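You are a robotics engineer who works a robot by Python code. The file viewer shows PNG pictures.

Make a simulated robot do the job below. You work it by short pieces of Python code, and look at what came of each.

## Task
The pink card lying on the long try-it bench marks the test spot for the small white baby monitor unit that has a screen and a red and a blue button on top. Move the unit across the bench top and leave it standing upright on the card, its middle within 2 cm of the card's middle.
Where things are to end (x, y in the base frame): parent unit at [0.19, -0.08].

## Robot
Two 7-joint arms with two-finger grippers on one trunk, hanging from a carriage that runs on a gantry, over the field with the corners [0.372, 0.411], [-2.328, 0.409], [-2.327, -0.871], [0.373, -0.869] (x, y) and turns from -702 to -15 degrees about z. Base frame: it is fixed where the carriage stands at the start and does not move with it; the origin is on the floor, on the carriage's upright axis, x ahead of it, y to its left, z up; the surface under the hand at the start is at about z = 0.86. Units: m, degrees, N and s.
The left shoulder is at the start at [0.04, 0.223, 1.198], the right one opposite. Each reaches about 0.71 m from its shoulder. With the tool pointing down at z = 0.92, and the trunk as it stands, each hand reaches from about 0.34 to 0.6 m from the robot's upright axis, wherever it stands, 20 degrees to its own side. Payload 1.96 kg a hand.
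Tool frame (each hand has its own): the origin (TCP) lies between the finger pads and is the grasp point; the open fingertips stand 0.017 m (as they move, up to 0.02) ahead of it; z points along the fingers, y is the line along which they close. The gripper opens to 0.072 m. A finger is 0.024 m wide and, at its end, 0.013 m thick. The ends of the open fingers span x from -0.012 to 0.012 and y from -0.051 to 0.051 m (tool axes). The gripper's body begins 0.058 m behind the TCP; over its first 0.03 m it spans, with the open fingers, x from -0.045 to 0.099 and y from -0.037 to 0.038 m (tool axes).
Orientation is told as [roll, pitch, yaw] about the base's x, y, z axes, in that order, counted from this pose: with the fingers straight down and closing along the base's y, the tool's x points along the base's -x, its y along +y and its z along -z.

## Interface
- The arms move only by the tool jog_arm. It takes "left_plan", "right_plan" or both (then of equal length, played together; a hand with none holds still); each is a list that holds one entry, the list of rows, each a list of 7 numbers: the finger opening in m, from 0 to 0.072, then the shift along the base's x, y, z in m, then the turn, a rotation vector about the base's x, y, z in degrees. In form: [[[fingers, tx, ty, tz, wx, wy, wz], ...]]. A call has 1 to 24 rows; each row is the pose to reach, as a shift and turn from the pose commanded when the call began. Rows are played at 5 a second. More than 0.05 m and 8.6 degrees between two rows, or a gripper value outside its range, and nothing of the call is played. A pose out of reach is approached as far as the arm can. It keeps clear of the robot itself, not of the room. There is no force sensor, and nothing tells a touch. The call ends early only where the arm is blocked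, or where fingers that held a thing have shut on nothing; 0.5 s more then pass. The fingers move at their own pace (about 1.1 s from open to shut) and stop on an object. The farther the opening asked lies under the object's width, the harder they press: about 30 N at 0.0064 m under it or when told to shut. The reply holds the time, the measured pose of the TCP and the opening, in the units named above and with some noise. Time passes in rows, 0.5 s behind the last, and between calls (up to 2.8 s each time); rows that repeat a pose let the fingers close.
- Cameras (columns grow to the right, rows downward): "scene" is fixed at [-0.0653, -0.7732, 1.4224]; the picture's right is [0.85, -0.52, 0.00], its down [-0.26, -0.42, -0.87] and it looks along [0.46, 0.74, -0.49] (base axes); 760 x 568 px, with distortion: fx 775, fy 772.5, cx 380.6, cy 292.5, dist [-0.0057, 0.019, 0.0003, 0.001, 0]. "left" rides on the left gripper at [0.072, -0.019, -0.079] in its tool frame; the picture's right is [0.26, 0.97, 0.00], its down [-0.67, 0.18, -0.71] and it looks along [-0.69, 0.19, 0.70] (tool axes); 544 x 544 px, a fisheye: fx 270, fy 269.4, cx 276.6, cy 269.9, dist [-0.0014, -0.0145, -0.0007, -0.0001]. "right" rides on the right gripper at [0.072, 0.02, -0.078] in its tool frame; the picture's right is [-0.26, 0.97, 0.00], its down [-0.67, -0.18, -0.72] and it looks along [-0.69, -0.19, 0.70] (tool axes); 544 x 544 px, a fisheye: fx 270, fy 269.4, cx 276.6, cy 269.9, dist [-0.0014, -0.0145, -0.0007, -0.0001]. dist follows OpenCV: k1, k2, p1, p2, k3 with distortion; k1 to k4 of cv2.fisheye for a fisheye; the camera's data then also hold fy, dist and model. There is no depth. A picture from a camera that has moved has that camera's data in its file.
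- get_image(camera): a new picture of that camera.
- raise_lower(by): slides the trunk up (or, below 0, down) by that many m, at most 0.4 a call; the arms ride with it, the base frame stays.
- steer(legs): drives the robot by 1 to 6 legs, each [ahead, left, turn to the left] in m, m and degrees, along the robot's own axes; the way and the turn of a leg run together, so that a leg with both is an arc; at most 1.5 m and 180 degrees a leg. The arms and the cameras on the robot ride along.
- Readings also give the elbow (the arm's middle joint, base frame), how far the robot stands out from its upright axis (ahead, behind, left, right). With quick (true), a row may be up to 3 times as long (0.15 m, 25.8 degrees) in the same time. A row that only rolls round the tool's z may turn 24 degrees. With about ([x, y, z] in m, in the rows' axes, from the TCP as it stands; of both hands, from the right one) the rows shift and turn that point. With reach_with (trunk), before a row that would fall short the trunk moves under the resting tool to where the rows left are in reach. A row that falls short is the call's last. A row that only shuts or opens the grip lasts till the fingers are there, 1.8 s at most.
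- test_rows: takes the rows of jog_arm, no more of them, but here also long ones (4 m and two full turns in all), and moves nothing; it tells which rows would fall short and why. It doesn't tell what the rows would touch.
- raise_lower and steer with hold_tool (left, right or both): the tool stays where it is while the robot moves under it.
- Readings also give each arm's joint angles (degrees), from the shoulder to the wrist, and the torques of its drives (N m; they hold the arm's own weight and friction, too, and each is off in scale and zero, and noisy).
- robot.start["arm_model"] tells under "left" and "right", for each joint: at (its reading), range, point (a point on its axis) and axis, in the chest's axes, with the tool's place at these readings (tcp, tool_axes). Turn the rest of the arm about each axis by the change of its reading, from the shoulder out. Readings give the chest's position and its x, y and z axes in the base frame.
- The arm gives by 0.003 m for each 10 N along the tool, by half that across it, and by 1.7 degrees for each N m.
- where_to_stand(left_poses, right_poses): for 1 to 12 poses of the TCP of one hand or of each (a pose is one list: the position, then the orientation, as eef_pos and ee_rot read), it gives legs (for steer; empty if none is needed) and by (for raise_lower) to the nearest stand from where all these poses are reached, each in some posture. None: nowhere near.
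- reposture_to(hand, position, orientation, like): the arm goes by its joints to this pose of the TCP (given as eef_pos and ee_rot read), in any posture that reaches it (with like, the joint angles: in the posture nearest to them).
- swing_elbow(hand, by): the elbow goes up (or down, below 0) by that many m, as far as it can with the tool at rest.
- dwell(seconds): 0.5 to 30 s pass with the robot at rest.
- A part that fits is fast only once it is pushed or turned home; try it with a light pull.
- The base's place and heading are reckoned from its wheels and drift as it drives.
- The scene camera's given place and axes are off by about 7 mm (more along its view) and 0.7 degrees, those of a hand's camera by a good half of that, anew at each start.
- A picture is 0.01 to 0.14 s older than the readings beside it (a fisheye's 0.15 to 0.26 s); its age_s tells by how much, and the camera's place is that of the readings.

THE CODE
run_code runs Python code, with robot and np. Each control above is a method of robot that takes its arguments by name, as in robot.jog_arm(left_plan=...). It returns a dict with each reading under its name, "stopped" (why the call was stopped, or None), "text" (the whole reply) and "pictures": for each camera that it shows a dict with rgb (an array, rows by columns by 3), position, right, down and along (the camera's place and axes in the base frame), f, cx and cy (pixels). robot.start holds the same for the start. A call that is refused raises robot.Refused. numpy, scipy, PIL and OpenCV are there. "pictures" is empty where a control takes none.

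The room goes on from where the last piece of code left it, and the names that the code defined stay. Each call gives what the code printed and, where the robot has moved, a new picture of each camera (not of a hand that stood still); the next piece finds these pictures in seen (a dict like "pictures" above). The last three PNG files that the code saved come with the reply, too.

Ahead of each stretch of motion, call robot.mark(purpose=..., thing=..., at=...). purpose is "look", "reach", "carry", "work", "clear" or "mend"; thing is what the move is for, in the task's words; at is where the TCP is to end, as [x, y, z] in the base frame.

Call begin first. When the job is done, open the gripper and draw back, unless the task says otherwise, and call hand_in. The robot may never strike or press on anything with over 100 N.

Request:
begin()

```text
The code runs in /workdir/runs/start0.
time: 0.0
left_eef_pos: [0.2491, -0.0498, 1.1732]
left_ee_rot: [0.1, -0.1, -0.1]
left_finger_gap: 0.072
left_joint angles: [150.7, -4.5, 78.8, 98.4, 58.3, -56.7, 23.7]
left_joint torques: [5.9, 4.87, 4.39, -4.61, -0.05, 0.04, 0.03]
left_elbow: [0.1733, 0.1739, 1.4204]
right_eef_pos: [0.2302, -0.3447, 1.1203]
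right_ee_rot: [0.0, 0.0, -0.1]
right_finger_gap: 0.0722
right_joint angles: [169.6, -18.5, -50.8, 137.5, -29.3, -46.4, -28.4]
right_joint torques: [5.58, -1.61, -2.37, -4.23, 0.01, -0.15, 0.15]
right_elbow: [0.1019, -0.1605, 1.4436]
trunk travel left (down, up): [-0.521, 0.319]
robot x, y, heading: [0.0034, -0.0011, 0.3]
stands out: [0.296, 0.094, 0.277, 0.394]
chest position: [0.0, 0.0007, 1.197]
chest axes: [[1.0, 0.0, 0.0], [0.0, 1.0, 0.0], [0.0, 0.0, 1.0]]
at 0 s; pictures: scene, right, left
```

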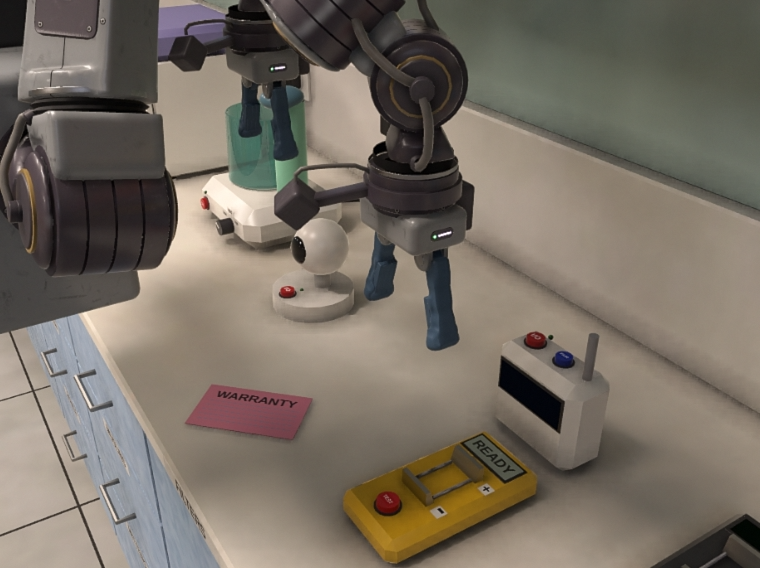

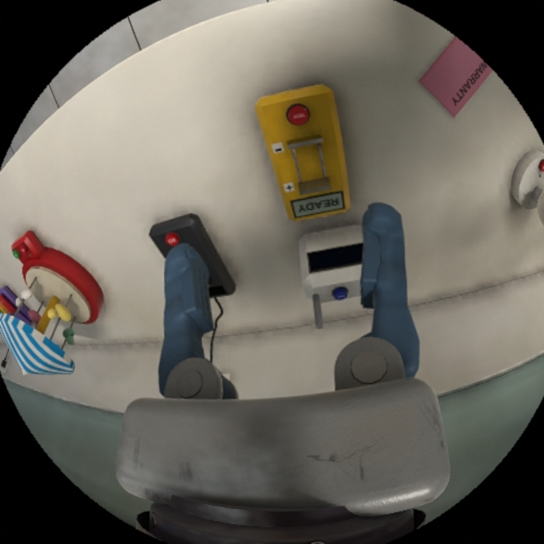

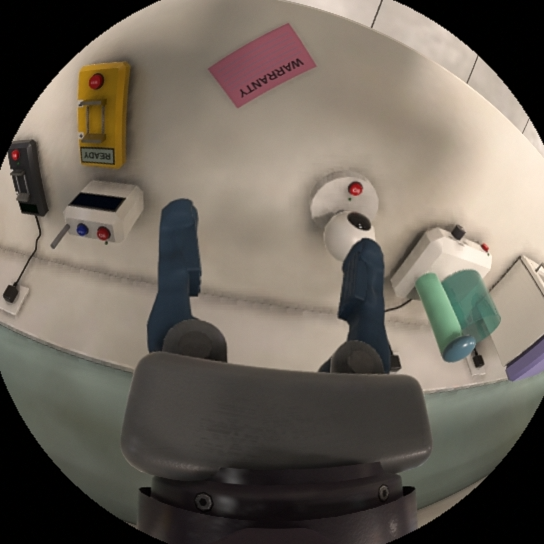

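```python
import cv2
from PIL import Image
S=robot.start
print(S.keys())
P=S['pictures']
for k,v in P.items():
    print(k,{a:b for a,b in v.items() if a!='rgb'})
print(S['arm_model'])
def crop(p,x0,y0,x1,y1,s,name):
    im=Image.fromarray(np.array(p['rgb']).astype(np.uint8)).crop((x0,y0,x1,y1)).resize(((x1-x0)*s,(y1-y0)*s),Image.BICUBIC)
    im.save(name)
crop(P['scene'],480,320,630,480,6,'a.png')
crop(P['right'],285,210,395,340,7,'b.png')
crop(P['left'],40,165,160,265,8,'c.png')
```

```text
dict_keys(['stopped', 'text', 'time', 'left_eef_pos', 'left_ee_rot', 'left_finger_gap', 'left_joint angles', 'left_joint torques', 'left_elbow', 'right_eef_pos', 'right_ee_rot', 'right_finger_gap', 'right_joint angles', 'right_joint torques', 'right_elbow', 'trunk travel left (down, up)', 'robot x, y, heading', 'stands out', 'chest position', 'chest axes', 'pictures', 'arm_model'])
scene {'position': array([-0.0653, -0.7732,  1.4224]), 'right': array([ 0.8513, -0.5247,  0.    ]), 'down': array([-0.257 , -0.417 , -0.8718]), 'along': array([ 0.4574,  0.7422, -0.4898]), 'f': 775.0, 'cx': 380.6, 'cy': 292.5, 'fy': 772.5, 'dist': array([-0.0057,  0.019 ,  0.0003,  0.001 ,  0.    ]), 'model': 'radial', 'age_s': 0.085}
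right {'position': array([ 0.1603, -0.3238,  1.2011]), 'right': array([2.614e-01, 9.652e-01, 7.000e-04]), 'down': array([ 0.6735, -0.1829,  0.7162]), 'along': array([ 0.6914, -0.1867, -0.6979]), 'f': 270.0, 'cx': 276.6, 'cy': 269.9, 'fy': 269.4, 'dist': array([-0.0014, -0.0145, -0.0007, -0.0001]), 'model': 'fisheye', 'age_s': 0.204}
left {'position': array([ 0.1782, -0.0681,  1.2524]), 'right': array([-2.619e-01,  9.651e-01, -4.000e-04]), 'down': array([0.6726, 0.1828, 0.717 ]), 'along': array([ 0.6921,  0.1875, -0.697 ]), 'f': 270.0, 'cx': 276.6, 'cy': 269.9, 'fy': 269.4, 'dist': array([-0.0014, -0.0145, -0.0007, -0.0001]), 'model': 'fisheye', 'age_s': 0.219}
{'left': {'at': [150.67, -4.5, 78.77, 98.41, 58.34, -56.66, 23.72], 'range': [[-66.0, 170.0], [-23.0, 147.0], [-147.0, 147.0], [2.0, 144.0], [-84.0, 84.0], [-115.0, 115.0], [-172.0, 172.0]], 'point': [[0.04, 0.1579, 0.0], [0.04, 0.2227, 0.0], [0.0782, 0.2165, 0.068], [0.1709, 0.1751, 0.222], [0.1969, -0.026, 0.1865], [0.25, -0.0494, 0.1484], [0.2501, -0.0494, 0.0934]], 'axis': [[0.0, -1.0, 0.0], [-0.8718, 0.0, 0.4899], [-0.4883, 0.0785, -0.8691], [0.8626, 0.1941, -0.4672], [0.5024, -0.2207, 0.836], [-0.4024, -0.9154, 0.0002], [-0.001, 0.0006, 1.0]], 'slides': [False, False, False, False, False, False, False], 'tcp': [0.2502, -0.0495, -0.0246], 'tool_axes': [[-1.0, 0.0002, -0.001], [0.0002, 1.0, -0.0006], [0.001, -0.0006, -1.0]]}, 'right': {'at': [169.6, -18.49, -50.81, 137.46, -29.25, -46.42, -28.41], 'range': [[-66.0, 170.0], [-23.0, 147.0], [-147.0, 147.0], [2.0, 144.0], [-84.0, 84.0], [-115.0, 115.0], [-172.0, 172.0]], 'point': [[0.04, -0.1579, 0.0], [0.04, -0.2227, 0.0], [0.0534, -0.1979, 0.0729], [0.1031, -0.1604, 0.2466], [0.186, -0.3186, 0.1442], [0.2303, -0.3425, 0.0963], [0.2303, -0.3425, 0.0413]], 'axis':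 [[0.0, -1.0, 0.0], [0.9836, 0.0, -0.1806], [0.1712, 0.3172, 0.9328], [0.7261, 0.5993, -0.3371], [-0.6064, 0.3271, -0.7247], [-0.4752, -0.8799, 0.0004], [0.0001, -0.0006, -1.0]], 'slides': [False, False, False, False, False, False, False], 'tcp': [0.2303, -0.3426, -0.0767], 'tool_axes': [[-1.0, -0.0007, -0.0001], [-0.0007, 1.0, -0.0006], [0.0001, -0.0006, -1.0]]}}
at 0 s; pictures: a.png, b.png, c.png
```

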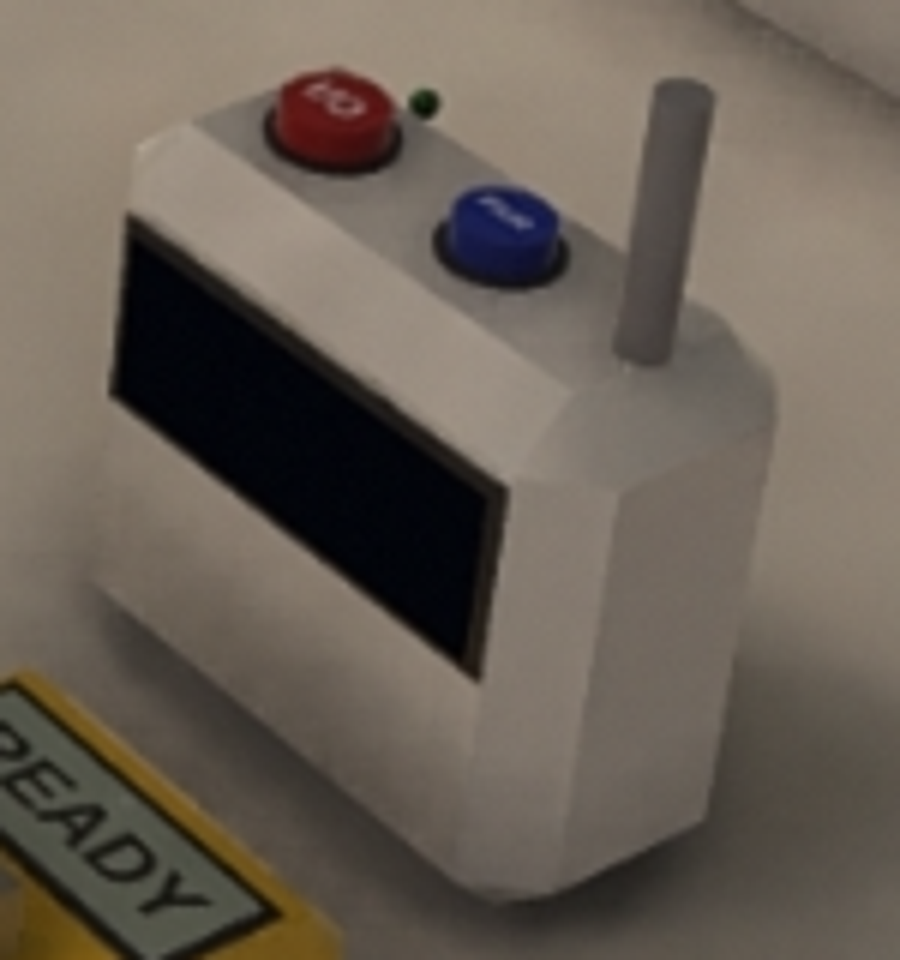

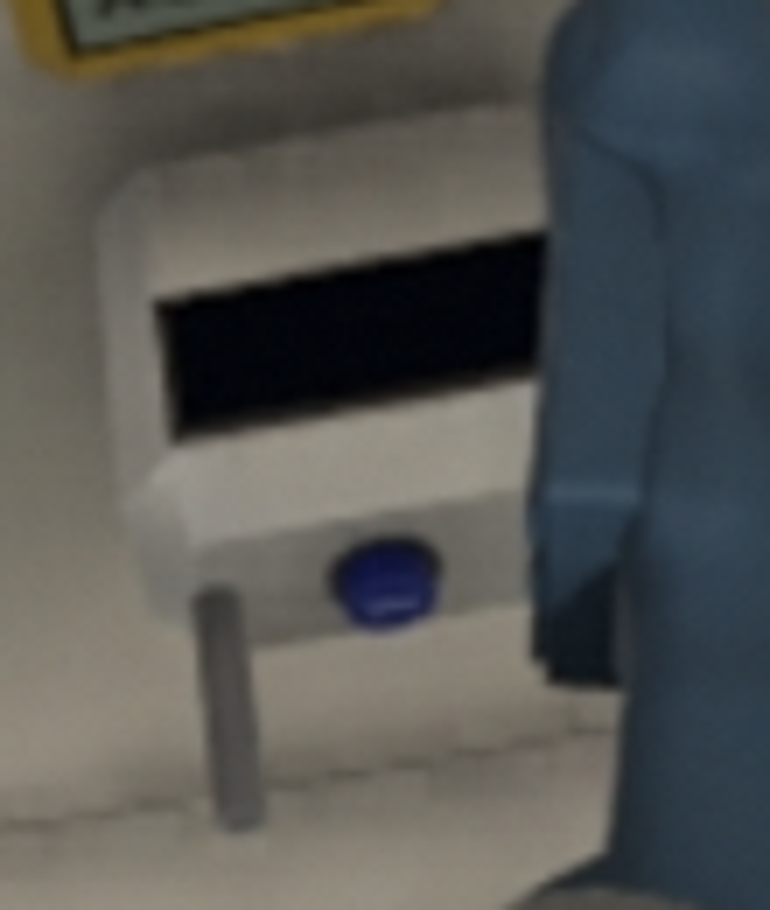

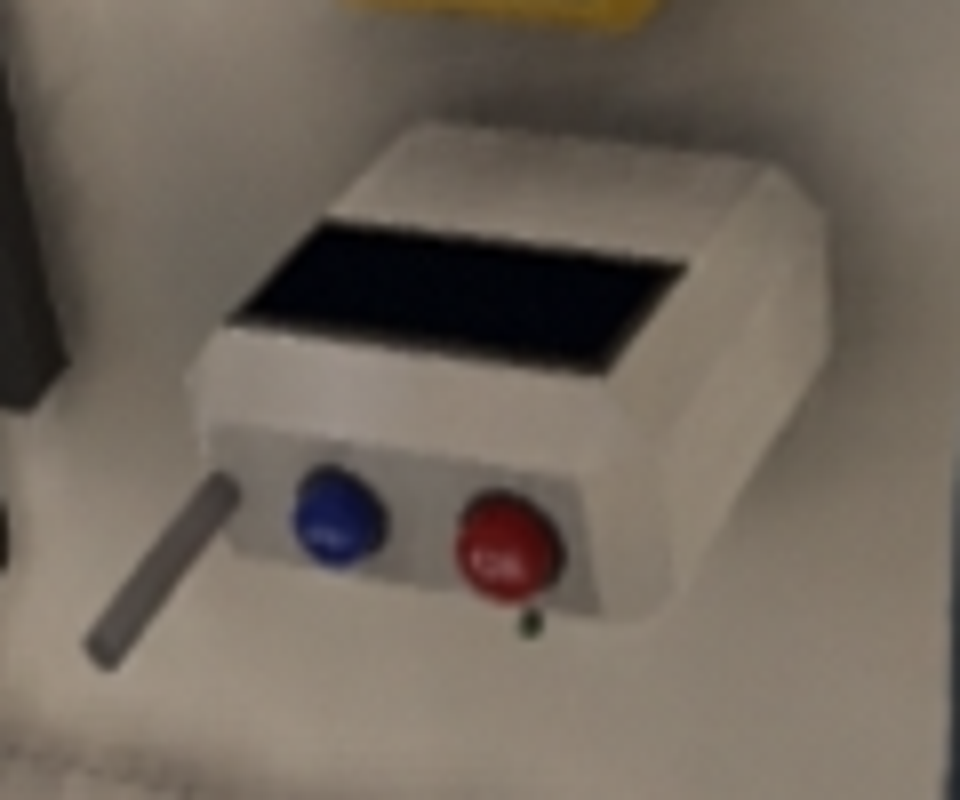

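```python
def KD(p):
    return np.array([[p['f'],0,p['cx']],[0,p['fy'],p['cy']],[0,0,1.]]),np.array(p['dist'],float)
def Rm(p): return np.array([p['right'],p['down'],p['along']]).T
def ray(p,uv):
    K,D=KD(p); a=np.array([[uv]],float)
    n=(cv2.fisheye.undistortPoints(a,K,D) if p['model']=='fisheye' else cv2.undistortPoints(a,K,D))[0,0]
    d=Rm(p)@np.array([n[0],n[1],1]); return np.array(p['position']),d/np.linalg.norm(d)
def proj(p,X):
    K,D=KD(p); Xc=(np.atleast_2d(X)-p['position'])@Rm(p)
    if p['model']=='fisheye': return cv2.fisheye.projectPoints(Xc[None],np.zeros(3),np.zeros(3),K,D)[0][0]
    return cv2.projectPoints(Xc,np.zeros(3),np.zeros(3),K,D)[0][:,0]
def onz(p,uv,z):
    o,d=ray(p,uv); return o+d*(z-o[2])/d[2]
def tri(obs):
    A=np.zeros((3,3));b=np.zeros(3);rs=[]
    for p,uv in obs:
        o,d=ray(p,uv);M=np.eye(3)-np.outer(d,d);A+=M;b+=M@o;rs.append((o,M))
    X=np.linalg.solve(A,b); return X,[np.linalg.norm(M@(X-o)) for o,M in rs]
sc=lambda x,y:(P['scene'],(480+x/6-.5,320+y/6-.5))
ri=lambda x,y:(P['right'],(285+x/7-.5,210+y/7-.5))
le=lambda x,y:(P['left'],(40+x/8-.5,165+y/8-.5))
np.set_printoptions(precision=4,suppress=True)
F={'blue':[sc(505,212),ri(388,598),le(330,530)],
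'red':[sc(335,97),le(500,560)],
'led':[sc(425,102),le(531,624)],
'ant_top':[sc(684,92),ri(241,815),le(102,655)],
'ant_base':[sc(643,355),ri(218,603),le(224,487)],
'scr_top_-y':[sc(508,487),ri(170,447),le(222,324)],
'scr_bot_-y':[sc(480,683),ri(152,299),le(325,219)],
'scr_top_+y':[sc(128,210),le(607,378)],
'scr_bot_+y':[sc(110,393),le(691,263)],
'top_front_-y':[sc(572,390),ri(192,545),le(210,425)],
'top_front_+y':[sc(192,123),le(582,476)],
'bot_front_-y':[sc(465,887),ri(150,168),le(420,122)],
'bot_front_+y':[sc(92,585),le(770,163)],
}
for k,o in F.items():
    X,e=tri(o);print(k,X,np.array(e))
crop(P['scene'],170,370,330,450,6,'a.png')
crop(P['left'],195,10,330,120,7,'b.png')
crop(P['right'],405,20,510,130,7,'c.png')
```

```text
blue [ 0.446  -0.3095  0.9775] [0.0042 0.0055 0.003 ]
red [ 0.4441 -0.2641  0.9772] [0.0017 0.0017]
led [ 0.4663 -0.2648  0.9696] [0.0023 0.0023]
ant_top [ 0.4468 -0.3426  1.0199] [0.0039 0.0051 0.0032]
ant_base [ 0.4469 -0.3431  0.9695] [0.005  0.0054 0.0027]
scr_top_-y [ 0.4168 -0.3457  0.955 ] [0.005  0.0053 0.0029]
scr_bot_-y [ 0.4175 -0.3457  0.9132] [0.0053 0.0052 0.0032]
scr_top_+y [ 0.4143 -0.2468  0.9543] [0.0028 0.0028]
scr_bot_+y [ 0.4139 -0.2475  0.9144] [0.0032 0.0032]
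top_front_-y [ 0.4311 -0.3441  0.9682] [0.0053 0.0058 0.0037]
top_front_+y [ 0.427  -0.247   0.9685] [0.0023 0.0023]
bot_front_-y [ 0.4194 -0.3457  0.8682] [0.005  0.0032 0.0021]
bot_front_+y [ 0.414  -0.2486  0.8712] [0.0045 0.0045]
at 0 s; pictures: a.png, b.png, c.png
```

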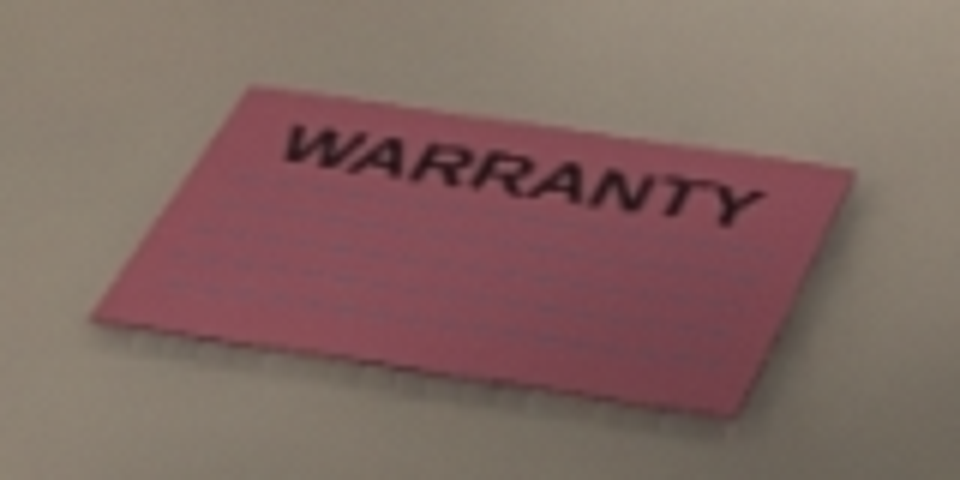

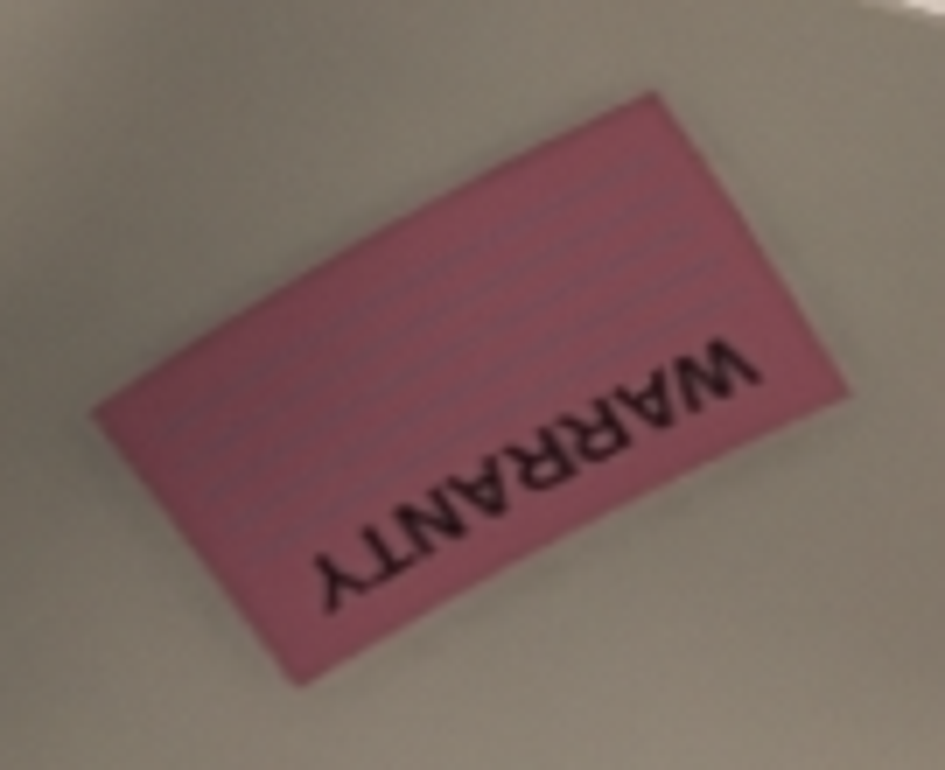

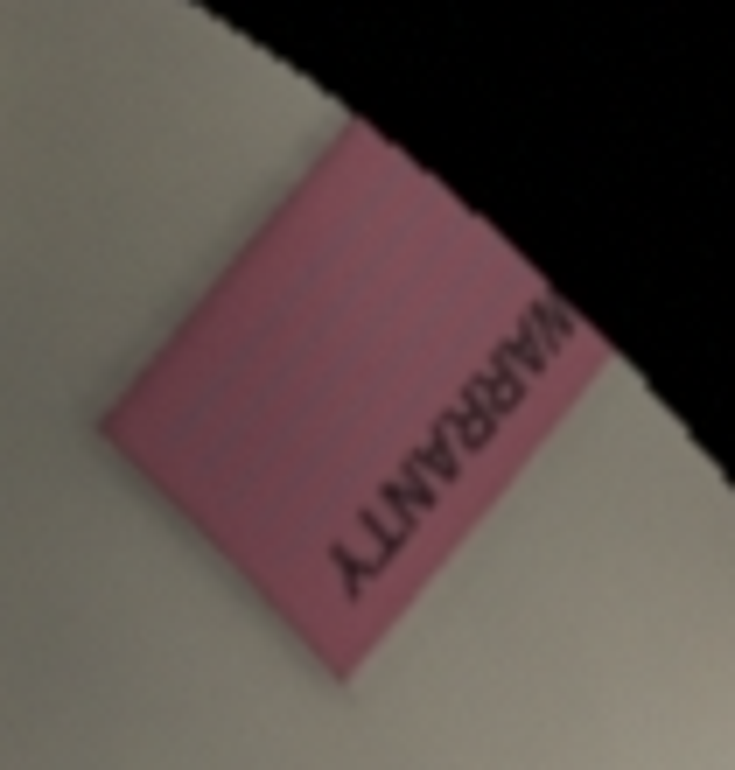

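```python
from scipy.optimize import least_squares
from scipy.spatial.transform import Rotation as Rot
sc2=lambda x,y:(P['scene'],(170+x/6-.5,370+y/6-.5))
le2=lambda x,y:(P['left'],(195+x/7-.5,10+y/7-.5))
ri2=lambda x,y:(P['right'],(405+x/7-.5,20+y/7-.5))
C={'cW':[sc2(250,85),le2(853,395)],'cY':[sc2(858,172),le2(298,690),ri2(343,685)],
'cYb':[sc2(738,418),le2(88,413),ri2(97,428)],'cWb':[sc2(90,320),le2(655,88)]}
for k,o in C.items():
    X,e=tri(o);print(k,X,np.array(e),[onz(p,uv,.86) for p,uv in o])
ALL={**F,**C}
names=['scene','left','right']
def adj(p,d):
    q=dict(p);R=Rot.from_rotvec(d[3:]).as_matrix()
    q['position']=p['position']+d[:3]
    for a in('right','down','along'):q[a]=R@p[a]
    return q
nm=lambda p:[n for n in names if P[n] is p][0]
keys=list(ALL)
def res(x):
    cams={n:adj(P[n],x[6*i:6*i+6]) for i,n in enumerate(names)}
    r=[]
    for i,n in enumerate(names):
        s=1 if n=='scene' else .55
        r+=list(x[6*i:6*i+3]/(.005*s))+list(x[6*i+3:6*i+6]/(np.radians(.5)*s))
    for j,k in enumerate(keys):
        X=x[18+3*j:21+3*j]
        for p,uv in ALL[k]:
            r+=list((proj(cams[nm(p)],X)[0]-uv)/(1.5 if 'bot_front' in k else .5))
        if k in C: r.append((X[2]-.861)/.004)
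    return np.array(r)
x0=np.r_[np.zeros(18),np.concatenate([tri(ALL[k])[0] for k in keys])]
o=least_squares(res,x0);print(o.cost);print(o.x[:18].reshape(3,6))
cams={n:adj(P[n],o.x[6*i:6*i+6]) for i,n in enumerate(names)}
PT={k:o.x[18+3*j:21+3*j] for j,k in enumerate(keys)}
for k in keys:print(k,PT[k])
print('card',np.mean([PT[k] for k in C],0))
zt=PT['top_front_-y'][2]
for n,uv in [('left',le(603,612)[1]),('left',le(237,555)[1]),('scene',sc(720,315)[1]),('right',ri(520,603)[1])]:
    print('top back',n,onz(cams[n],uv,zt))
for uv in [(615,492),(775,420),(510,480)]:
    print(onz(cams['scene'],sc(*uv)[1],zt-.014))
```

```text
cW [ 0.1696 -0.0115  0.8614] [0.0075 0.0075] [array([ 0.1631, -0.0068,  0.86  ]), array([ 0.1767, -0.0138,  0.86  ])]
cY [ 0.2633 -0.1     0.8619] [0.0083 0.0034 0.005 ] [array([ 0.2555, -0.098 ,  0.86  ]), array([ 0.2669, -0.1018,  0.86  ]), array([ 0.2691, -0.0986,  0.86  ])]
cYb [ 0.2106 -0.1535  0.86  ] [0.0081 0.0046 0.0037] [array([ 0.2022, -0.153 ,  0.86  ]), array([ 0.2148, -0.1557,  0.86  ]), array([ 0.2144, -0.1531,  0.86  ])]
cWb [ 0.1167 -0.0653  0.8592] [0.0074 0.0074] [array([ 0.1098, -0.0627,  0.86  ]), array([ 0.1239, -0.0678,  0.86  ])]
14.754889650841706
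[[ 0.0058  0.0012 -0.0016 -0.0007  0.0001 -0.0097]
 [-0.0017 -0.0003  0.0047  0.0016 -0.0005 -0.0053]
 [-0.0001 -0.0001 -0.0028 -0.0046 -0.0001  0.0048]]
blue [ 0.4505 -0.3136  0.9757]
red [ 0.4505 -0.2708  0.9761]
led [ 0.4728 -0.2715  0.9682]
ant_top [ 0.4511 -0.3469  1.0182]
ant_base [ 0.451  -0.3473  0.9673]
scr_top_-y [ 0.4202 -0.3498  0.9535]
scr_bot_-y [ 0.4205 -0.3497  0.9118]
scr_top_+y [ 0.4205 -0.253   0.9528]
scr_bot_+y [ 0.4199 -0.2533  0.9126]
top_front_-y [ 0.4343 -0.3483  0.9668]
top_front_+y [ 0.4335 -0.2534  0.967 ]
bot_front_-y [ 0.4236 -0.3496  0.8654]
bot_front_+y [ 0.4197 -0.2541  0.8691]
cW [ 0.1752 -0.0128  0.8611]
cY [ 0.2667 -0.1023  0.8597]
cYb [ 0.2132 -0.1565  0.8597]
cWb [ 0.1217 -0.0672  0.8606]
card [ 0.1942 -0.0847  0.8602]
top back left [ 0.4675 -0.254   0.9668]
top back left [ 0.4706 -0.3506  0.9668]
top back scene [ 0.4702 -0.3459  0.9668]
top back right [ 0.4704 -0.2867  0.9668]
[ 0.4347 -0.3596  0.9528]
[ 0.4717 -0.3595  0.9528]
[ 0.4224 -0.348   0.9528]
at 0 s; pictures: none, as the robot has not moved
```

```python
g=[0.451,-0.287,0.938,0,0,-90]; gu=[0.451,-0.287,1.03,0,0,-90]
pl=[0.192,-0.068,0.939,0,0,-90]; pu=[0.192,-0.068,1.05,0,0,-90]
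for ps in ([g,gu],[pl,pu],[g,gu,pl,pu]):
    try: print(robot.where_to_stand(right_poses=ps)['text'])
    except Exception as e: print(e)
try: print('L',robot.where_to_stand(left_poses=[g,gu,pl,pu])['text'])
except Exception as e: print(e)
p0=np.array(S['right_eef_pos'])
rows=[[0.072,*(np.array(q[:3])-p0),0,0,-90] for q in (gu,g,gu,pu,pl)]
print(robot.test_rows(right_plan=[rows])['text'])
# bench edge, wall, other things
for uv in [(95,320),(160,440),(228,565)]: print('edge',onz(cams['scene'],uv,.86))
for uv in [(480,245),(620,328),(755,405)]: print('wall',onz(cams['scene'],uv,.86))
print('tester btn',tri([(cams['scene'],(387,500)),(cams['right'],(298,115)),(cams['left'],(96,81))]))
print('cam btn',tri([(cams['scene'],(288,290)),(cams['left'],(356,189))]))
print('cam ball',tri([(cams['scene'],(319,247)),(cams['left'],(349,236))]))
print('humid top',tri([(cams['scene'],(283,92)),(cams['left'],(459,349))]))
crop(P['scene'],0,0,760,568,2,'a.png')
```

```text
legs: []
by: 0.0
legs: []
by: 0.2
legs: [[0.15, 0.0, 0.0]]
by: 0.2
L legs: [[0.0, -0.45, 0.0]]
by: 0.0
right hand would fall short: row 4, 5 (row 4: the arm would meet the other arm; short by 0.102 m and 0.0 degrees; the last pose is in reach with the trunk moved by 0.1 m; with reach_with the robot looks for a place from which the rows are in reach)
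edge [0.0942 0.2165 0.86  ]
edge [ 0.0886 -0.0806  0.86  ]
edge [ 0.085  -0.2829  0.86  ]
wall [0.6969 0.1198 0.86  ]
wall [ 0.6954 -0.1864  0.86  ]
wall [ 0.6993 -0.3904  0.86  ]
tester btn (array([ 0.2328, -0.3192,  0.8922]), [np.float64(0.0005494213876281056), np.float64(0.0007516948021869507), np.float64(0.0006761142081341143)])
cam btn (array([0.3361, 0.1026, 0.8892]), [np.float64(0.0013265945073510919), np.float64(0.0013265945073509685)])
cam ball (array([0.389 , 0.1019, 0.9437]), [np.float64(6.235925605488518e-05), np.float64(6.23592560546914e-05)])
humid top (array([0.4554, 0.3368, 1.0956]), [np.float64(0.004978390393005095), np.float64(0.004978390393005007)])
at 0 s; pictures: scene, a.png
```

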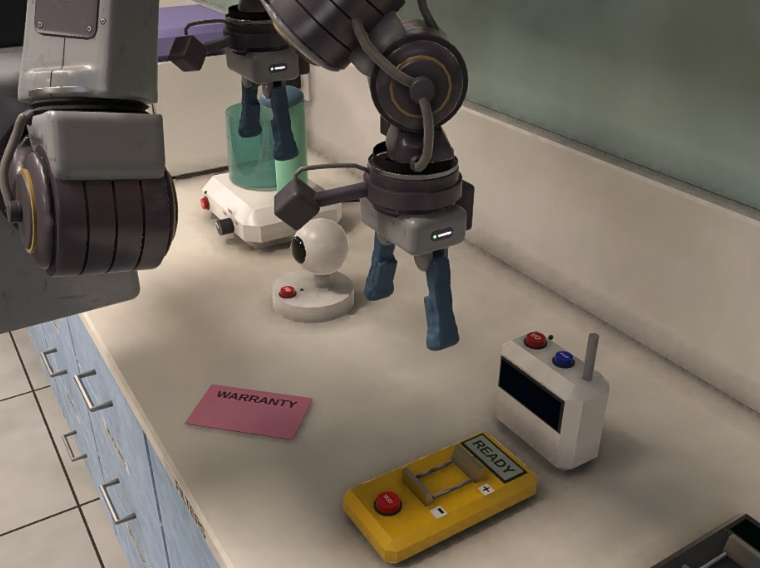

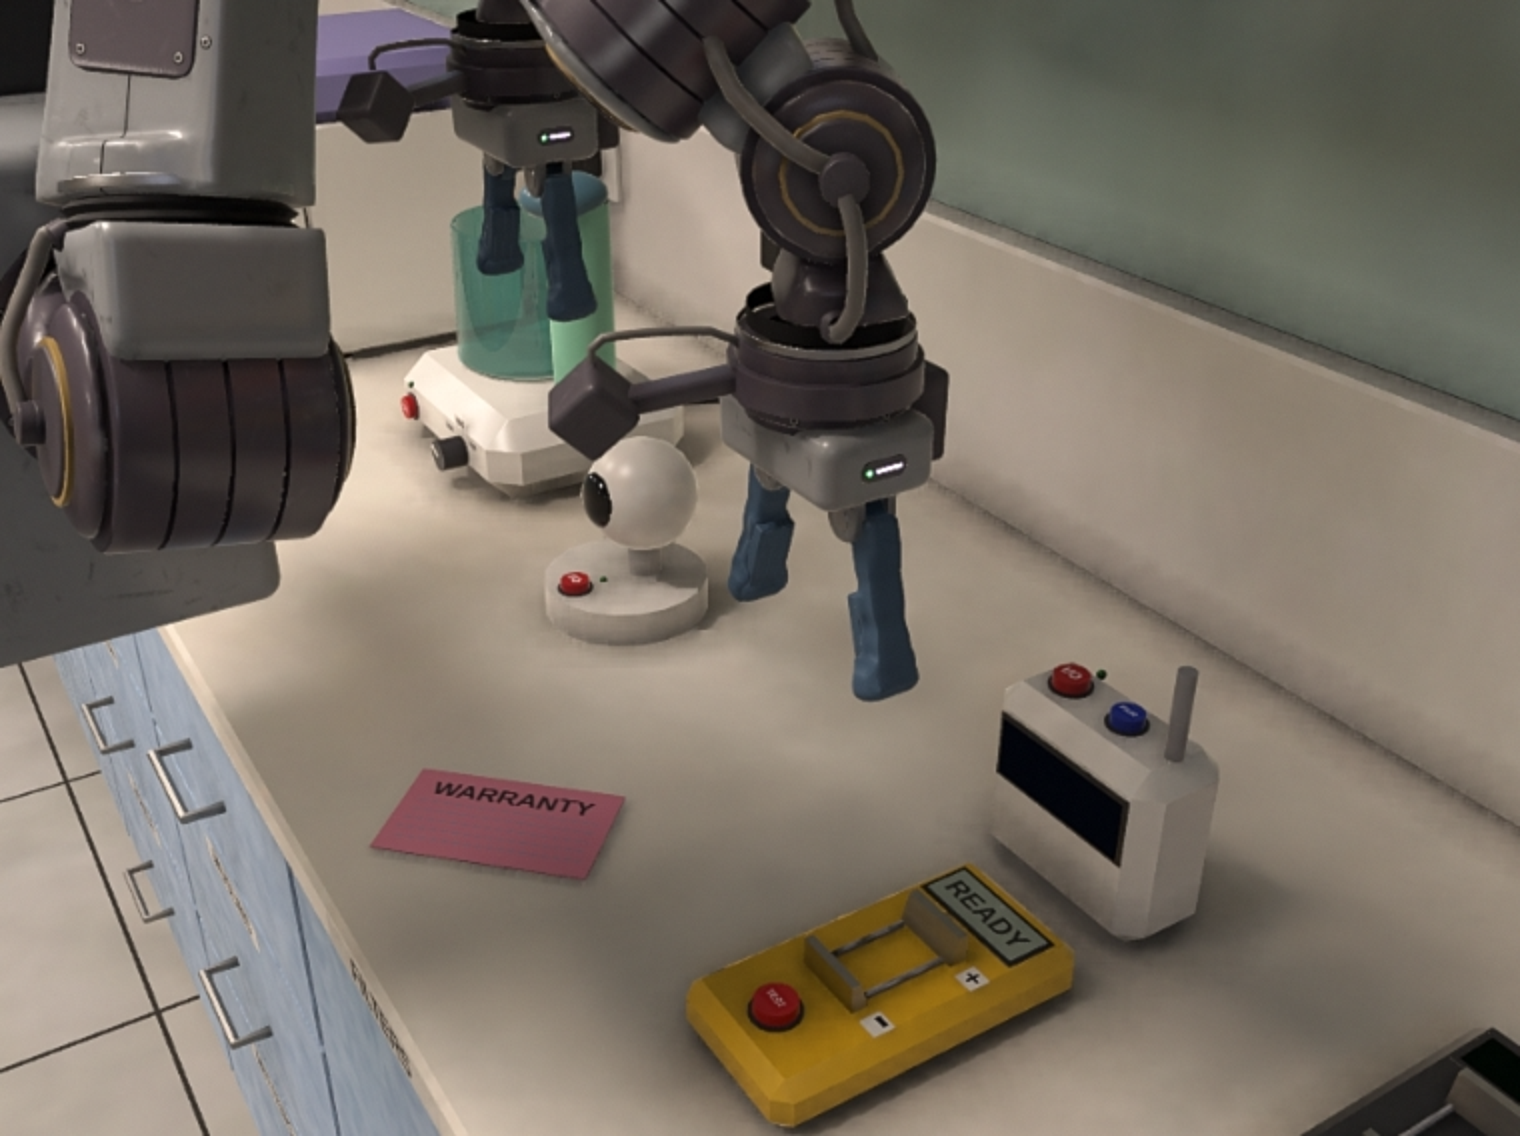

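```python
ss=lambda t:3*t*t-2*t**3
tgt=np.array([0.451,-0.286,1.015]); d=tgt-p0
N=17
rows=[]
for i in range(1,N+1):
    t=i/N;s=ss(t)
    rows.append([0.072,d[0]*s,d[1]*s,d[2]*ss(t**1.8),0,0,-90*s])
print(robot.test_rows(right_plan=[rows])['text'])
robot.mark(purpose="reach",thing="baby monitor unit",at=[0.451,-0.286,0.938])
r=robot.jog_arm(right_plan=[rows]);print(r['text'])
```

```text
every row is in reach
time: 4.0
left_eef_pos: [0.2491, -0.0498, 1.1732]
left_ee_rot: [0.1, -0.1, -0.1]
left_finger_gap: 0.072
left_joint angles: [150.7, -4.5, 78.8, 98.4, 58.3, -56.6, 23.7]
left_joint torques: [5.76, 5.07, 4.5, -4.62, -0.05, 0.02, 0.02]
left_elbow: [0.1733, 0.1739, 1.4204]
right_eef_pos: [0.4527, -0.2843, 1.0154]
right_ee_rot: [0.1, -0.1, -89.8]
right_finger_gap: 0.0722
right_joint angles: [134.4, 1.4, -12.9, 89.8, -11.4, -44.6, 87.8]
right_joint torques: [14.25, -2.02, -1.33, -4.12, 0.03, -0.06, 0.13]
right_elbow: [0.244, -0.2365, 1.3589]
right joints allow a turn about the tool's z of: [130.0, -300.0]
trunk travel left (down, up): [-0.521, 0.319]
robot x, y, heading: [0.0034, -0.0011, 0.3]
stands out: [0.504, 0.094, 0.277, 0.329]
chest position: [0.0, 0.0007, 1.197]
chest axes: [[1.0, 0.0, 0.0], [0.0, 1.0, 0.0], [0.0, 0.0, 1.0]]
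at 4 s; pictures: scene, right
```

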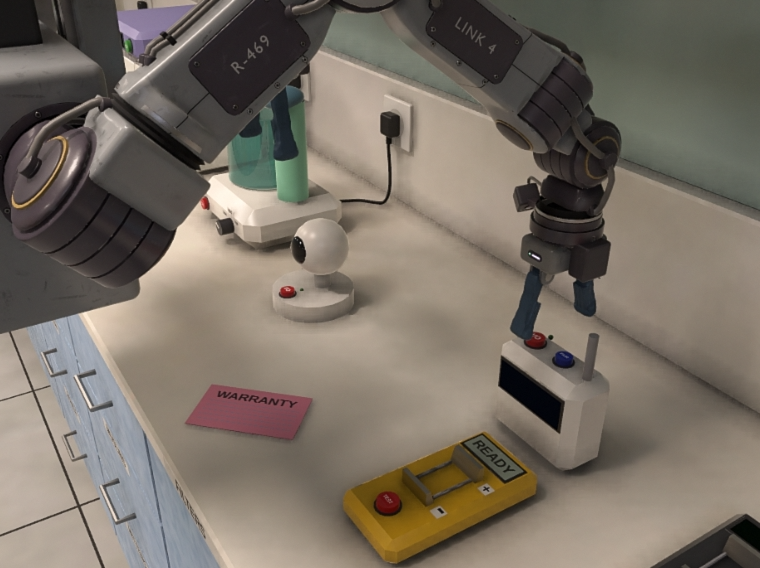

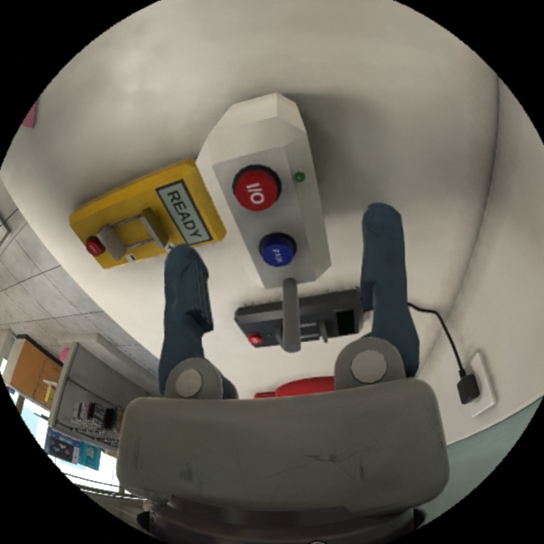

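```python
H=seen['right'];Hs=seen['scene']
Ha=adj(H,np.zeros(6))
def ortho(p,z,cx,cy,half=0.08,n=960,name='a.png',marks=()):
    u=(np.arange(n)+.5)/n*2*half-half
    X,Y=np.meshgrid(cx+u,cy-u)
    uv=proj(p,np.c_[X.ravel(),Y.ravel(),np.full(X.size,z)]).reshape(n,n,2).astype(np.float32)
    im=cv2.remap(np.array(p['rgb']).astype(np.uint8),uv[...,0],uv[...,1],cv2.INTER_CUBIC)
    for m in marks:
        cv2.drawMarker(im,(int((m[0]-cx+half)/2/half*n),int((cy-m[1]+half)/2/half*n)),(0,255,0),cv2.MARKER_CROSS,20,1)
    Image.fromarray(im).save(name)
ortho(H,.967,.4527,-.30,marks=[(.4527,-.2843)])
crop(H,180,80,350,360,4,'b.png')
crop(Hs,480,200,640,400,5,'c.png')
print(H['position'])
```

```text
[ 0.4727 -0.2133  1.0929]
at 4 s; pictures: a.png, b.png, c.png
```

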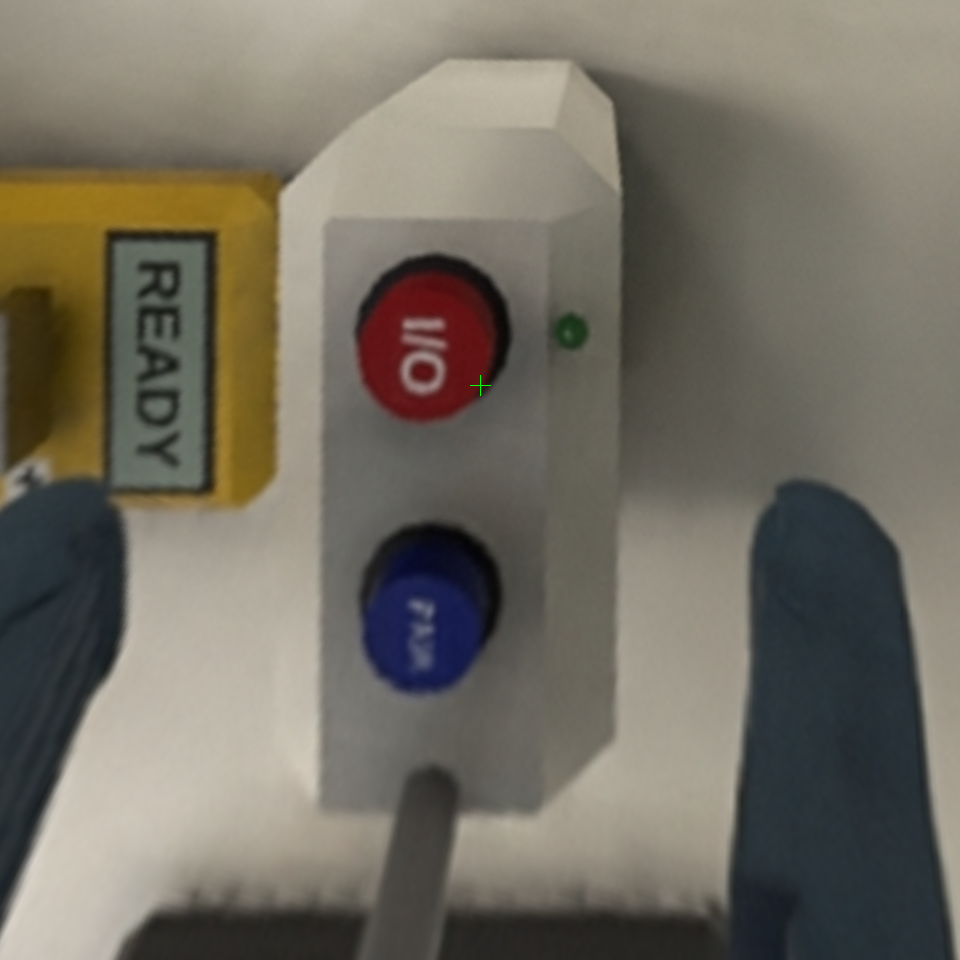

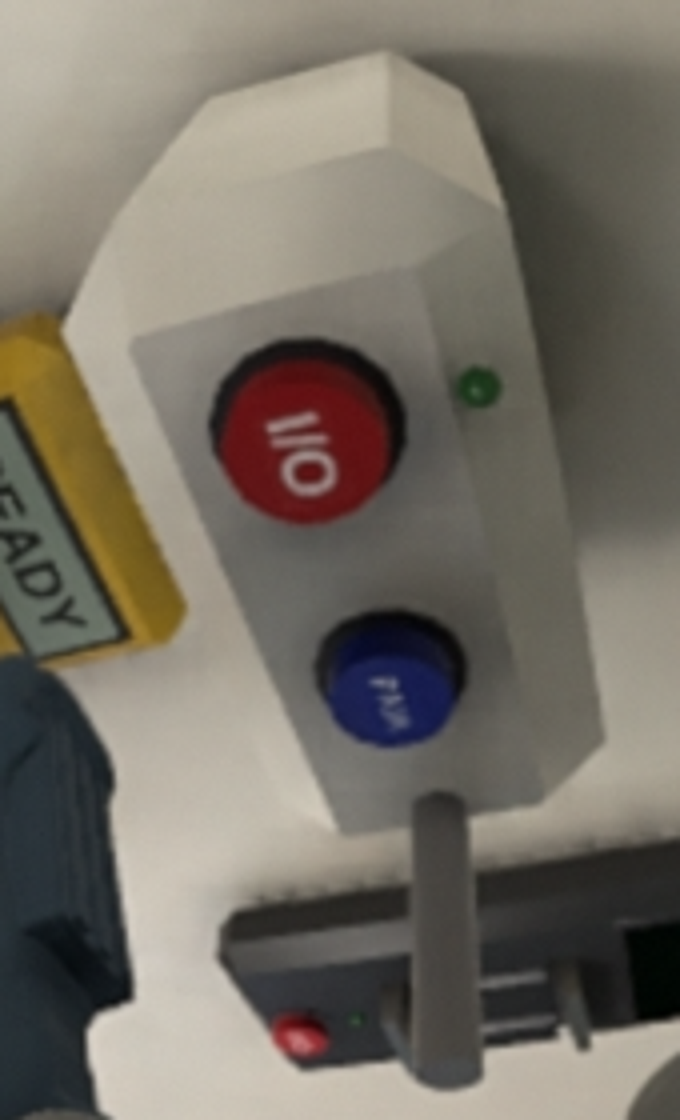

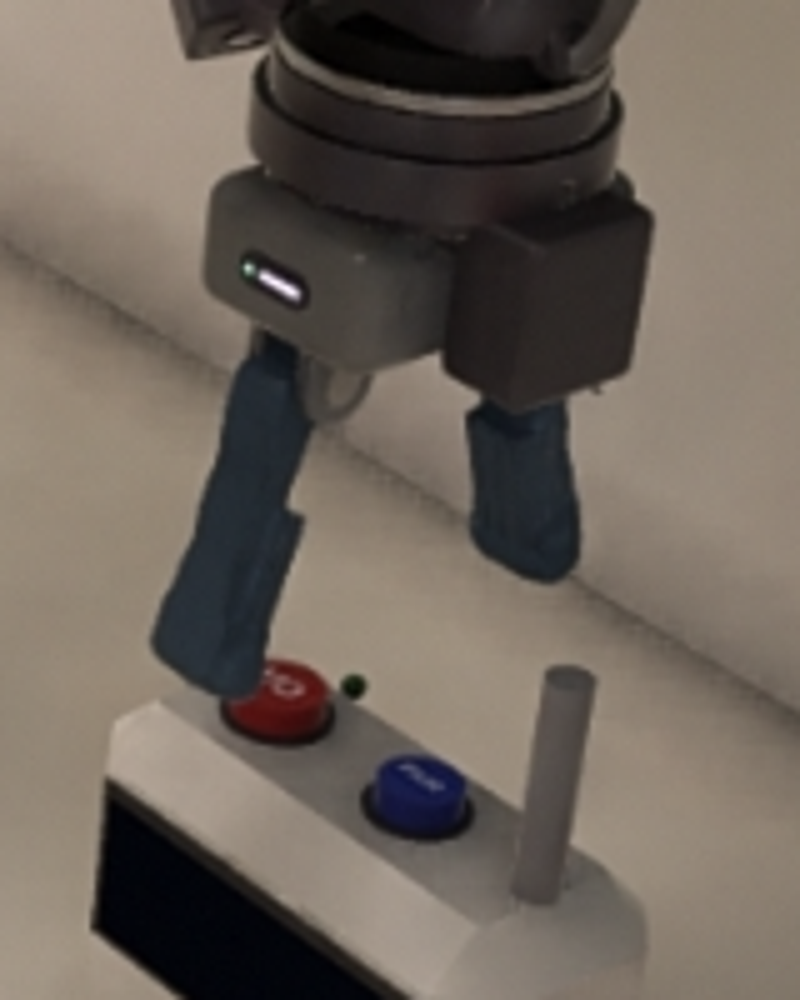

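```python
def toolR(e): return Rot.from_euler('xyz',e,degrees=True).as_matrix()@np.diag([-1,1,-1.])
R0=toolR(S['right_ee_rot']);R1=toolR(r['right_ee_rot']);p1=np.array(r['right_eef_pos'])
hb=lambda x,y:(H,(180+x/4-.5,80+y/4-.5))
ALL2={k:list(v) for k,v in ALL.items()}
ALL2['blue'].append(hb(391,698));ALL2['red'].append(hb(304,451));ALL2['led'].append(hb(478,387))
ALL2['ant_top'].append(hb(449,1072));ALL2['ant_base'].append(hb(438,808))
ALL2['top_front_-y'].append(hb(338,834));ALL2['top_front_+y'].append(hb(131,343))
ALL2['top_back_+y']=[hb(415,265),le(603,612)]
ALL2['top_back_-y']=[hb(541,802),le(237,555),sc(720,315)]
keys2=list(ALL2)
def camsof(x):
    c={id(P[n]):adj(P[n],x[6*i:6*i+6]) for i,n in enumerate(names)}
    Q=R1@R0.T
    c[id(H)]=adj(H,np.r_[Q@x[12:15],Q@x[15:18]]);return c
def res2(x):
    c=camsof(x);rr=[]
    for i,n in enumerate(names):
        s=1 if n=='scene' else .55
        rr+=list(x[6*i:6*i+3]/(.005*s))+list(x[6*i+3:6*i+6]/(np.radians(.5)*s))
    for j,k in enumerate(keys2):
        X=x[18+3*j:21+3*j]
        for p,uv in ALL2[k]:
            rr+=list((proj(c[id(p)],X)[0]-uv)/(2 if ('bot_front' in k or p is H) else .7))
        if k in C: rr.append((X[2]-.861)/.004)
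    return np.array(rr)
o2=least_squares(res2,np.r_[np.zeros(18),np.concatenate([tri(ALL2[k])[0] for k in keys2])])
print(o2.cost,o2.x[:18].reshape(3,6))
PT2={k:o2.x[18+3*j:21+3*j] for j,k in enumerate(keys2)}
for k in keys2:print(k,PT2[k])
print('card',np.mean([PT2[k] for k in C],0))
print('unit',np.mean([PT2[k] for k in keys2 if k.startswith('top_')],0))
c2=camsof(o2.x);SC=c2[id(P['scene'])]
# side view of the fingers in the tool's y-z plane
def side(p,cam,R,pos,x,name):
    n=900;u=(np.arange(n)+.5)/n*.15-.075
    Y,Z=np.meshgrid(u,u-.03)
    X=np.c_[np.full(Y.size,x),Y.ravel(),Z.ravel()]@R.T+pos
    uv=proj(cam,X).reshape(n,n,2).astype(np.float32)
    im=cv2.remap(np.array(p['rgb']).astype(np.uint8),uv[...,0],uv[...,1],cv2.INTER_CUBIC)
    im=np.clip(im*1.6,0,255).astype(np.uint8)
    for k in range(-7,8):
        for m in range(-7,8):
            cv2.circle(im,(450+60*k,450+60*m),2,(255,0,0) if k==0 or m==3 else (0,255,0),-1)
    Image.fromarray(im).save(name)
side(H,c2[id(H)],R1,p1,0.010,'a.png')
side(Hs,SC,R1,p1,-0.010,'b.png')
```

```text
12.906466420990512 [[ 0.0045  0.004  -0.0036 -0.0003  0.0002 -0.0092]
 [-0.0035 -0.0002  0.0038  0.0009  0.0016 -0.0056]
 [-0.0022  0.0011 -0.0031 -0.0043  0.0019  0.0046]]
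blue [ 0.4467 -0.3123  0.9757]
red [ 0.4468 -0.2698  0.9761]
led [ 0.4688 -0.2705  0.9684]
ant_top [ 0.4471 -0.3456  1.0182]
ant_base [ 0.4469 -0.346   0.9676]
scr_top_-y [ 0.4163 -0.3486  0.9539]
scr_bot_-y [ 0.4166 -0.3485  0.9124]
scr_top_+y [ 0.4166 -0.2522  0.9532]
scr_bot_+y [ 0.416  -0.2525  0.9133]
top_front_-y [ 0.4296 -0.3472  0.9677]
top_front_+y [ 0.4294 -0.2529  0.9676]
bot_front_-y [ 0.4196 -0.3484  0.8662]
bot_front_+y [ 0.4157 -0.2533  0.87  ]
cW [ 0.1724 -0.0132  0.862 ]
cY [ 0.2635 -0.1023  0.8607]
cYb [ 0.2103 -0.1562  0.8607]
cWb [ 0.1192 -0.0673  0.8615]
top_back_+y [ 0.465  -0.2541  0.9653]
top_back_-y [ 0.4638 -0.3467  0.9692]
card [ 0.1913 -0.0847  0.8612]
unit [ 0.4469 -0.3002  0.9674]
at 4 s; pictures: a.png, b.png
```

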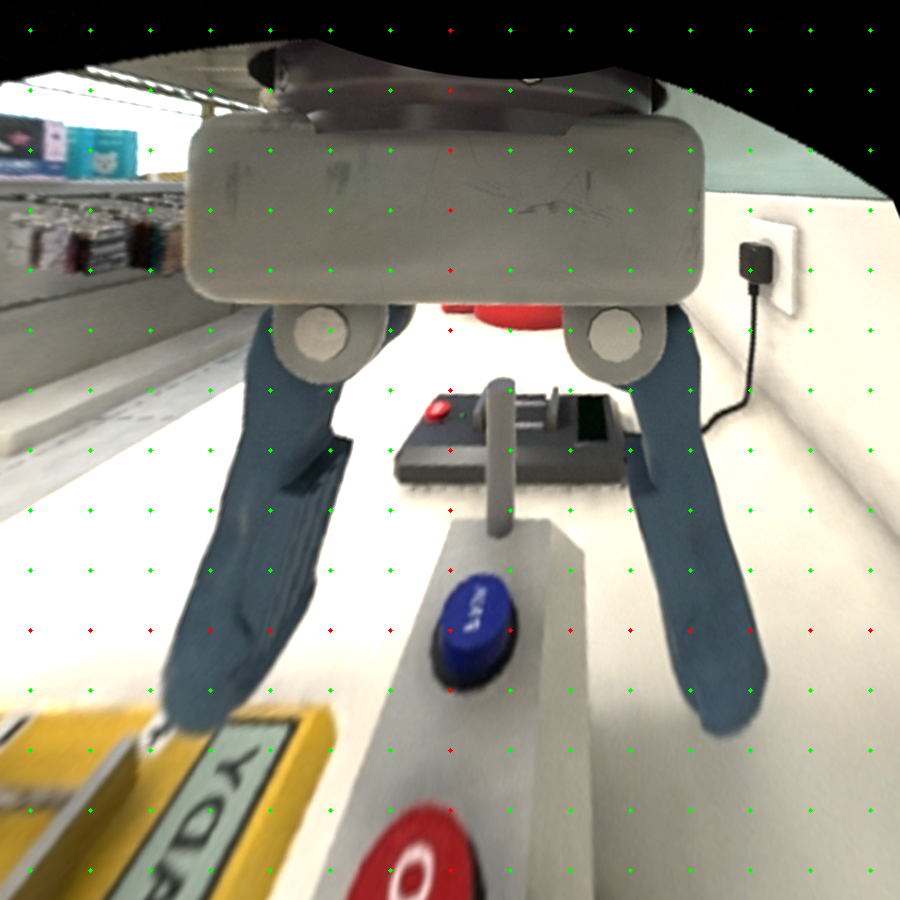

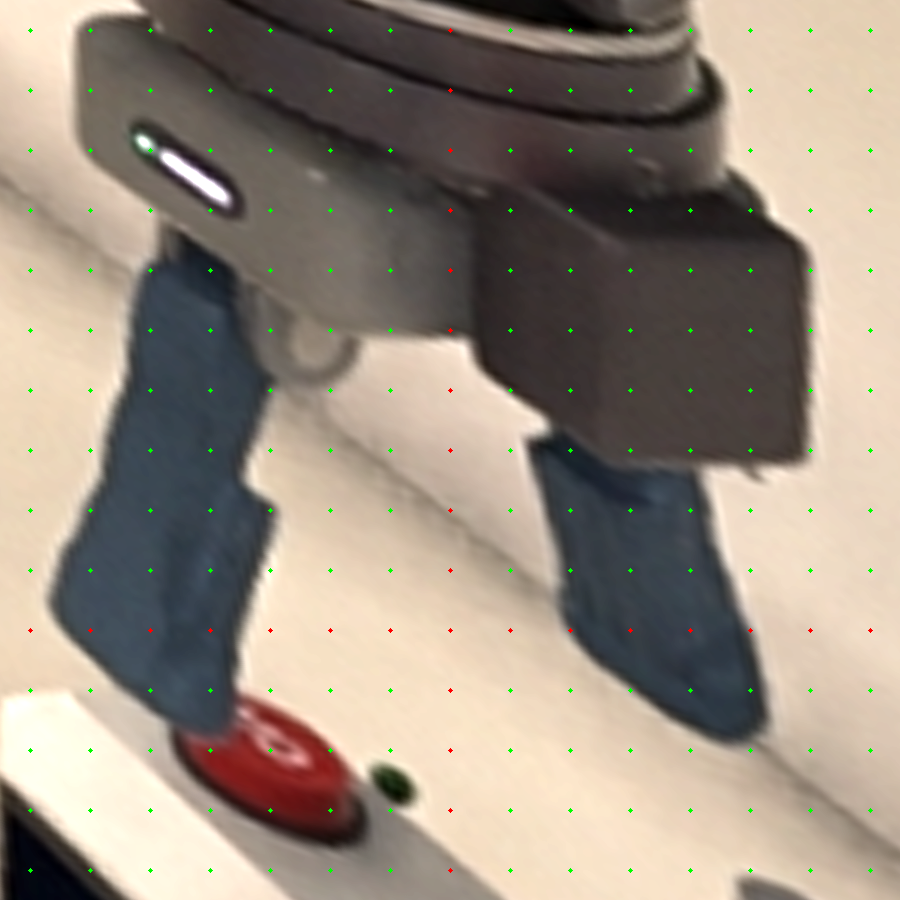

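```python
N=9;rows=[]
for i in range(1,N+1):
    t=i/N;a=ss(min(1,t/0.45))
    rows.append([0.072,-0.0078*a,-0.004*a,-0.068*ss(t),0,0,-0.6*a])
robot.mark(purpose="reach",thing="baby monitor unit",at=[0.445,-0.288,0.947])
r=robot.jog_arm(right_plan=[rows]);print(r['text'])
h=robot.get_image(camera='right')['pictures']['right'];s=robot.get_image(camera='scene')['pictures']['scene']
crop(h,130,130,450,450,3,'a.png');crop(s,480,260,640,480,4,'b.png')
```

```text
time: 6.2
left_eef_pos: [0.2495, -0.0503, 1.1731]
left_ee_rot: [0.0, -0.1, -0.1]
left_finger_gap: 0.072
left_joint angles: [150.6, -4.5, 78.8, 98.5, 58.3, -56.5, 23.8]
left_joint torques: [5.61, 4.93, 4.48, -4.44, -0.07, 0.04, 0.02]
left_elbow: [0.1733, 0.1739, 1.4204]
right_eef_pos: [0.4436, -0.2879, 0.9558]
right_ee_rot: [0.1, -0.2, -90.7]
right_finger_gap: 0.0726
right_joint angles: [126.5, 2.5, -12.2, 90.6, -10.0, -35.8, 87.2]
right_joint torques: [6.13, -0.49, -0.97, -1.77, 0.33, 0.51, 0.2]
right_elbow: [0.2634, -0.2409, 1.3325]
right joints allow a turn about the tool's z of: [130.0, -300.0]
trunk travel left (down, up): [-0.521, 0.319]
robot x, y, heading: [0.0033, -0.0011, 0.3]
stands out: [0.496, 0.094, 0.277, 0.333]
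chest position: [0.0004, 0.0002, 1.1974]
chest axes: [[1.0, -0.0001, 0.0004], [0.0001, 1.0, -0.0005], [-0.0004, 0.0005, 1.0]]
at 6 s; pictures: scene, right, a.png, b.png
```

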